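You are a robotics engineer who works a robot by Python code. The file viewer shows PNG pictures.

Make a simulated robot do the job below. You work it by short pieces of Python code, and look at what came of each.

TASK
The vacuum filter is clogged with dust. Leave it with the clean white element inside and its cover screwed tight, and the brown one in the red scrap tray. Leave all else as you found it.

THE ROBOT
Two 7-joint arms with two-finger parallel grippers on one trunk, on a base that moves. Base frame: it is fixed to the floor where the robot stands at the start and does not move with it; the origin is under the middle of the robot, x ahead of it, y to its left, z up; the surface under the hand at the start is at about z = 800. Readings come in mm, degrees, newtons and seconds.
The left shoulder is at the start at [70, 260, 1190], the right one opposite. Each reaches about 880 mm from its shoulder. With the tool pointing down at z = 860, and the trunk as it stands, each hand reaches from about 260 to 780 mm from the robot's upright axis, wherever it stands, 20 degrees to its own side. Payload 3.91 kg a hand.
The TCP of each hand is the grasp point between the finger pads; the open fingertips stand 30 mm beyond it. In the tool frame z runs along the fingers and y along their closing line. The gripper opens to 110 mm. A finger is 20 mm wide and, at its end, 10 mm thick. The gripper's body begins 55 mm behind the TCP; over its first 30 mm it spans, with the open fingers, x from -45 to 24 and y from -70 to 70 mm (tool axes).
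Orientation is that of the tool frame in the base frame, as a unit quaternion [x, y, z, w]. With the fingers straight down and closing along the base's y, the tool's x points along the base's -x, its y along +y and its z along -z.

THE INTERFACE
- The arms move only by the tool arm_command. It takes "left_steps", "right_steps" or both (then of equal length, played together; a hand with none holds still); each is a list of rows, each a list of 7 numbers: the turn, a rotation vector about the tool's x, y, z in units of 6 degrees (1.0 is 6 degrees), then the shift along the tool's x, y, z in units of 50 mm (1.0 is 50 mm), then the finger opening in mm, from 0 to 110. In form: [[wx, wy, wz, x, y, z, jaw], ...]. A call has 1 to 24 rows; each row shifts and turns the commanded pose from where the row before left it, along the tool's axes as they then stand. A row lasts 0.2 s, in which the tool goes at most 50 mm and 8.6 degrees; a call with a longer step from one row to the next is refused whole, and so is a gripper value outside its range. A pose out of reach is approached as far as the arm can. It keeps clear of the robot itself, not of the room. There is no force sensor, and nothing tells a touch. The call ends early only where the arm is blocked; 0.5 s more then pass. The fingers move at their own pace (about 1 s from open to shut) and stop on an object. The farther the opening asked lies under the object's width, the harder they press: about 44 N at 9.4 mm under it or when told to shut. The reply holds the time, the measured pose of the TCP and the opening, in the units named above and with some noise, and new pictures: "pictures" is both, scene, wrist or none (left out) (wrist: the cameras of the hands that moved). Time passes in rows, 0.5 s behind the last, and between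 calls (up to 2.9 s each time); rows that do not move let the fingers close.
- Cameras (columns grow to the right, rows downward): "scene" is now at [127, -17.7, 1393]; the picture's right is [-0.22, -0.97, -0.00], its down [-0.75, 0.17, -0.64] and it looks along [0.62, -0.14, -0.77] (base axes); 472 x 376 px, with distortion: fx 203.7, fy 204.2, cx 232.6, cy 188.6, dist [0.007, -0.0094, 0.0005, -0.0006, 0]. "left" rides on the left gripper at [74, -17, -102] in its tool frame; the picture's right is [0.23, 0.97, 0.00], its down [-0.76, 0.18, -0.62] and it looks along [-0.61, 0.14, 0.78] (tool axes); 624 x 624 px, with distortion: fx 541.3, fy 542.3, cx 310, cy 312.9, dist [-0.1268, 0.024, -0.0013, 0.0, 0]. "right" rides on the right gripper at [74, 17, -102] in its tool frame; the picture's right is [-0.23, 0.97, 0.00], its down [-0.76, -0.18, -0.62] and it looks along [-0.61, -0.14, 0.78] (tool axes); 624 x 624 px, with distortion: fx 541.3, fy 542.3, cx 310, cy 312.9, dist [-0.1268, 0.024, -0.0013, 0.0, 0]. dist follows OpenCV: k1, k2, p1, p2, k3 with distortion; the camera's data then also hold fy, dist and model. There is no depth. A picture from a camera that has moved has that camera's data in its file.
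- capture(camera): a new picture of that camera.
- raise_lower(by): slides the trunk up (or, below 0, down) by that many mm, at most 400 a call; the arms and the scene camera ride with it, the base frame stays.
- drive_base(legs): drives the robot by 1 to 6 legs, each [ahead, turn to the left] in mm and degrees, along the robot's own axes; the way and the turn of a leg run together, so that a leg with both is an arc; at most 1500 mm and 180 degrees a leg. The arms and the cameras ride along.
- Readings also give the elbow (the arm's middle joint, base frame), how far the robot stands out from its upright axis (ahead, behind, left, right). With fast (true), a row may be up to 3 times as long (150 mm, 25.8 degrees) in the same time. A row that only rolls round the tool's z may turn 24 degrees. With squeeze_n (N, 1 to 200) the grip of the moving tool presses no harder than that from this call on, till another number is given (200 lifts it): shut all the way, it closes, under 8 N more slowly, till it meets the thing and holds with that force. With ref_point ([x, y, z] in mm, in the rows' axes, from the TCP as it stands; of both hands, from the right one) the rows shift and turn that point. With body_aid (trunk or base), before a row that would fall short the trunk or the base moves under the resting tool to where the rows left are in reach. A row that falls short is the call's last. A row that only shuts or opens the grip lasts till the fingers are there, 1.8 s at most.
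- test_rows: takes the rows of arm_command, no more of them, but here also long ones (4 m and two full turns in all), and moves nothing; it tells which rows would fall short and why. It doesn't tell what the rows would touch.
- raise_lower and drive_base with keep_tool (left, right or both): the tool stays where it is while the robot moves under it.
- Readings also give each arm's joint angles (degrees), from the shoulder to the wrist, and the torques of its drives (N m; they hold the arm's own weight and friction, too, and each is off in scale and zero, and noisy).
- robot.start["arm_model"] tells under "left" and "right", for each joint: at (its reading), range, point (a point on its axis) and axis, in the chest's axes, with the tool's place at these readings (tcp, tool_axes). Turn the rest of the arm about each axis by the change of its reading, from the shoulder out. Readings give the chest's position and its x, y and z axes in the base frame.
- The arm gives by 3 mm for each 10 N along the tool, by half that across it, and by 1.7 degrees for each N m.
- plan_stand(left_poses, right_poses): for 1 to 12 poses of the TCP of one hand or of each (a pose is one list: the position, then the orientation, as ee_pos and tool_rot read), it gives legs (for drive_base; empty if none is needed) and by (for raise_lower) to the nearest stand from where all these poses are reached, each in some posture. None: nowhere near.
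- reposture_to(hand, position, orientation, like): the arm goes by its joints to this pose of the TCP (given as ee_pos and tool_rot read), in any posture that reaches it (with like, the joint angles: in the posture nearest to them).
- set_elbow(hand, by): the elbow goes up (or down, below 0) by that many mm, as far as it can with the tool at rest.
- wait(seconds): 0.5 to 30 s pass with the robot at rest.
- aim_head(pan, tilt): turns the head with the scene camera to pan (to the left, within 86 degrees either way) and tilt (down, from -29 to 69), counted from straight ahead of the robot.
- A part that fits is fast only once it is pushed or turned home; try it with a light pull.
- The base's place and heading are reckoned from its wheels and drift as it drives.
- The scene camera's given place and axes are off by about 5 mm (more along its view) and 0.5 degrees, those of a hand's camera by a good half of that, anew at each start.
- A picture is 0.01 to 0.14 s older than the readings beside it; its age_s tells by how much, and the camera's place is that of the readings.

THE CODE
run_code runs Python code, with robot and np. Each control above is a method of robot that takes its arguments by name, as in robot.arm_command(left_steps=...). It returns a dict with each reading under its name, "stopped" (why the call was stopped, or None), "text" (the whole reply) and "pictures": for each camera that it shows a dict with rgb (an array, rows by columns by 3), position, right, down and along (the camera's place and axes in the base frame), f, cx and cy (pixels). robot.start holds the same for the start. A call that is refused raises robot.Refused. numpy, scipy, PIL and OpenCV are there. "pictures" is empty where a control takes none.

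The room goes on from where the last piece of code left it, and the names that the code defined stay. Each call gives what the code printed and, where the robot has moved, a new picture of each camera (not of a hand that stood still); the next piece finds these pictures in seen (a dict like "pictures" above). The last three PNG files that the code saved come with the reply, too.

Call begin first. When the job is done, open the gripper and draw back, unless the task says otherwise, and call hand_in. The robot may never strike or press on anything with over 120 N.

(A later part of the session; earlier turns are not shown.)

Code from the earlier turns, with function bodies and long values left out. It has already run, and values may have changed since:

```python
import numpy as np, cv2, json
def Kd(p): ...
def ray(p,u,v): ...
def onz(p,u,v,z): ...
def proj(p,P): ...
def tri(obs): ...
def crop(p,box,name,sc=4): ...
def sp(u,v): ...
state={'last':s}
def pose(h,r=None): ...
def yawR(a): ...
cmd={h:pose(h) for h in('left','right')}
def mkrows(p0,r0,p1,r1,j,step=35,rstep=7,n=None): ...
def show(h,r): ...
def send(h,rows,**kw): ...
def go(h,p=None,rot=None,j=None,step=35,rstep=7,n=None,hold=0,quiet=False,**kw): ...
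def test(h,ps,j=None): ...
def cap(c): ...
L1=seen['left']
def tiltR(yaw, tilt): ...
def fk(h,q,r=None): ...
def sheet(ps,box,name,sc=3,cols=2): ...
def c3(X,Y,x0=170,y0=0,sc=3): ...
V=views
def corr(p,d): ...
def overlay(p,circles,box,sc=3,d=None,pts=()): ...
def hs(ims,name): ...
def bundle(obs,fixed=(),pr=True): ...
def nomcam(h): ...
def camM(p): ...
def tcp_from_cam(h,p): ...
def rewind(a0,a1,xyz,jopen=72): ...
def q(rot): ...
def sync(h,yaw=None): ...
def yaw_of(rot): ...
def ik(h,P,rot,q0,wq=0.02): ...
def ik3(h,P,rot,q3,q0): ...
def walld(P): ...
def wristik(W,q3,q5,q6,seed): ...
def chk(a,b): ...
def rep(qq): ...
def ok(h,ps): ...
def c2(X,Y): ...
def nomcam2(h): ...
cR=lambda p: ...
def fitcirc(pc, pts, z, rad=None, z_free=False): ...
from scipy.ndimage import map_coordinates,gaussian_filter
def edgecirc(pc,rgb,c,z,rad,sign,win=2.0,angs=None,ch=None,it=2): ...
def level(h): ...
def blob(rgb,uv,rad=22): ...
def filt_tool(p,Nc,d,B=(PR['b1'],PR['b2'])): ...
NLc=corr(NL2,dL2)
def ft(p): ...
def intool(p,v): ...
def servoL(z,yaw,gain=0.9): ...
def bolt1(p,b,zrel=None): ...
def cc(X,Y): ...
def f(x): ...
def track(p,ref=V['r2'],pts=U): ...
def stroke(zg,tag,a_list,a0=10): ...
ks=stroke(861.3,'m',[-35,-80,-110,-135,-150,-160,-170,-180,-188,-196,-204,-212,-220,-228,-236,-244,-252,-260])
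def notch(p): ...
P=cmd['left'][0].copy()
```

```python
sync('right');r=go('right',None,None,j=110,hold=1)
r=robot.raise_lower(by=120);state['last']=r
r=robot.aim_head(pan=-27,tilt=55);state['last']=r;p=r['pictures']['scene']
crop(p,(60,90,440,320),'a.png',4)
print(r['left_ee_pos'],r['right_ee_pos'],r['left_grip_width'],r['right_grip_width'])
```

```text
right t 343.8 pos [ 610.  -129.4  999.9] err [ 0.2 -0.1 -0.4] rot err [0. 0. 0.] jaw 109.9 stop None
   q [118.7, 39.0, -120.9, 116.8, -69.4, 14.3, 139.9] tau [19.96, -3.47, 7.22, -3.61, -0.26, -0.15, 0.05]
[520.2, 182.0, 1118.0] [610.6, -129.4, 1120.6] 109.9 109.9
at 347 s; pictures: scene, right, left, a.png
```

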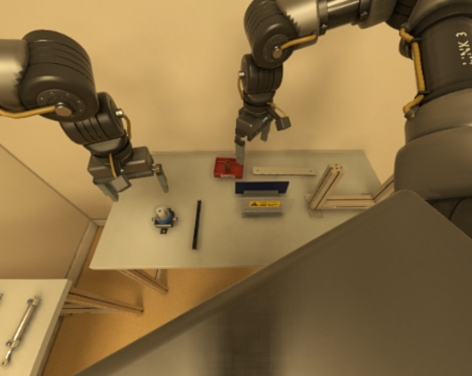

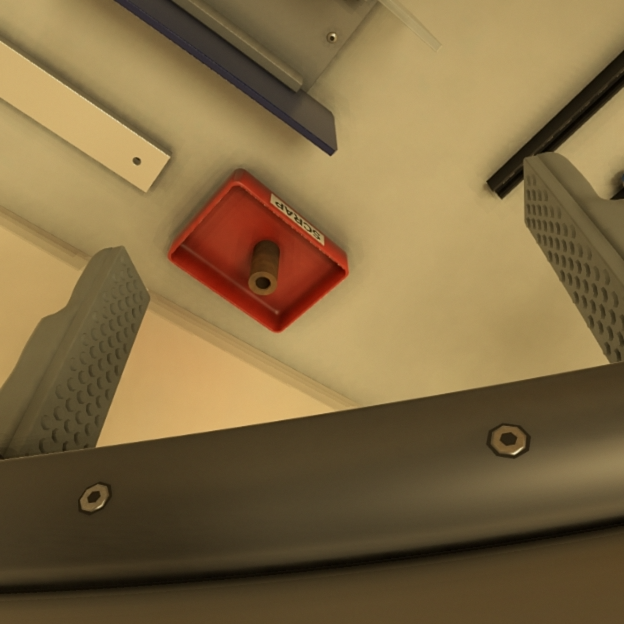

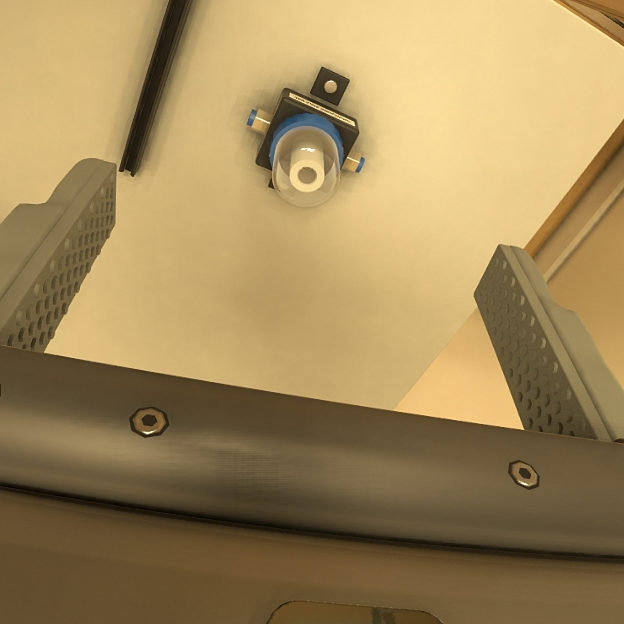

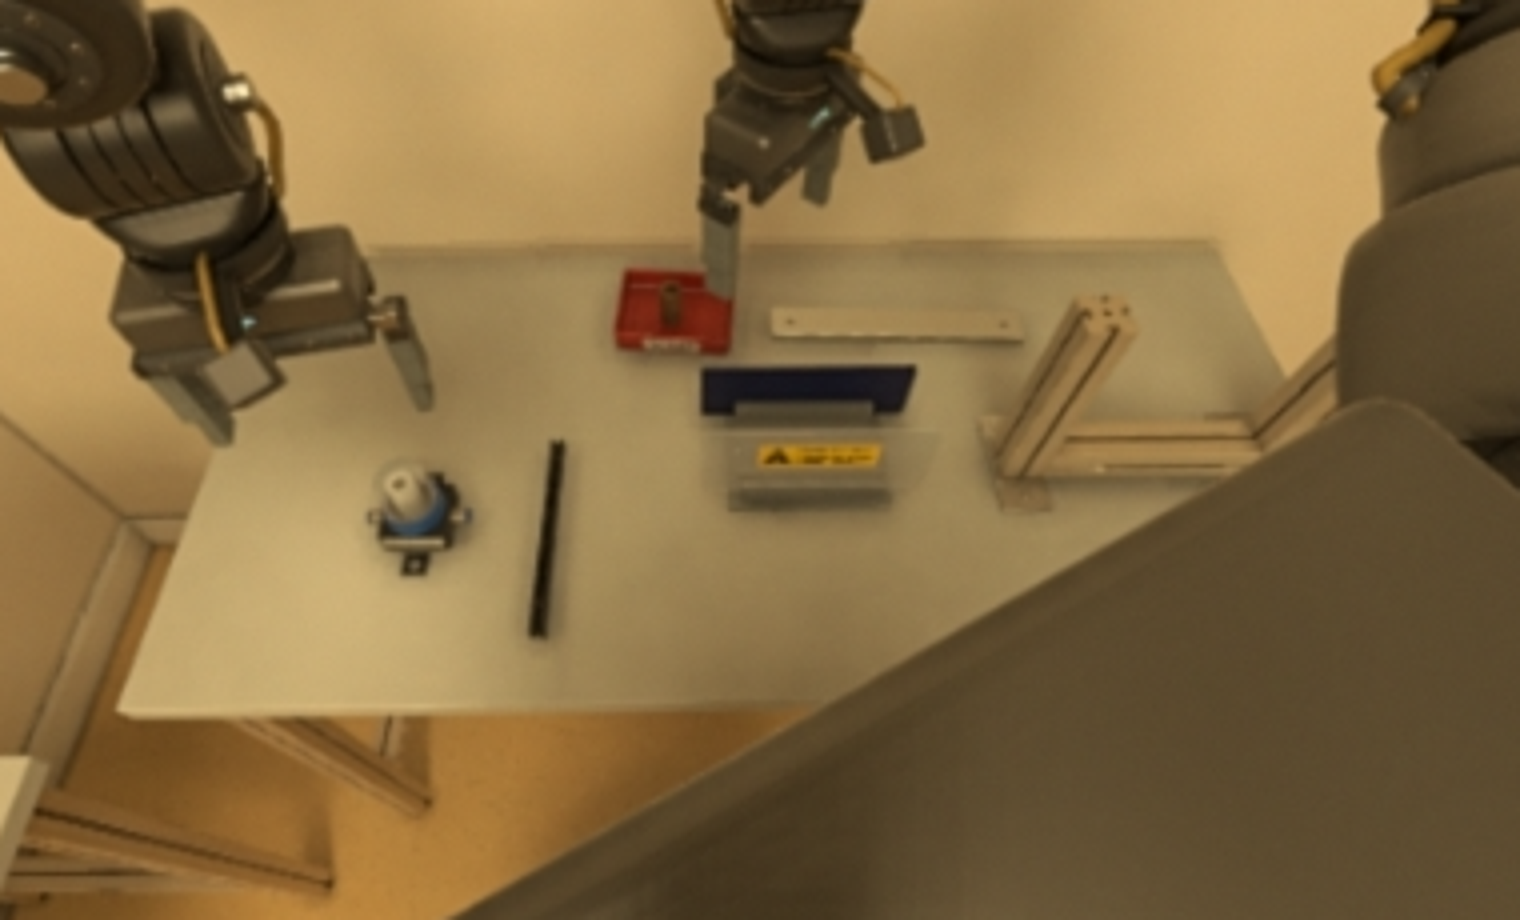

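Request:
hand_in()

```text
Handed in.
```

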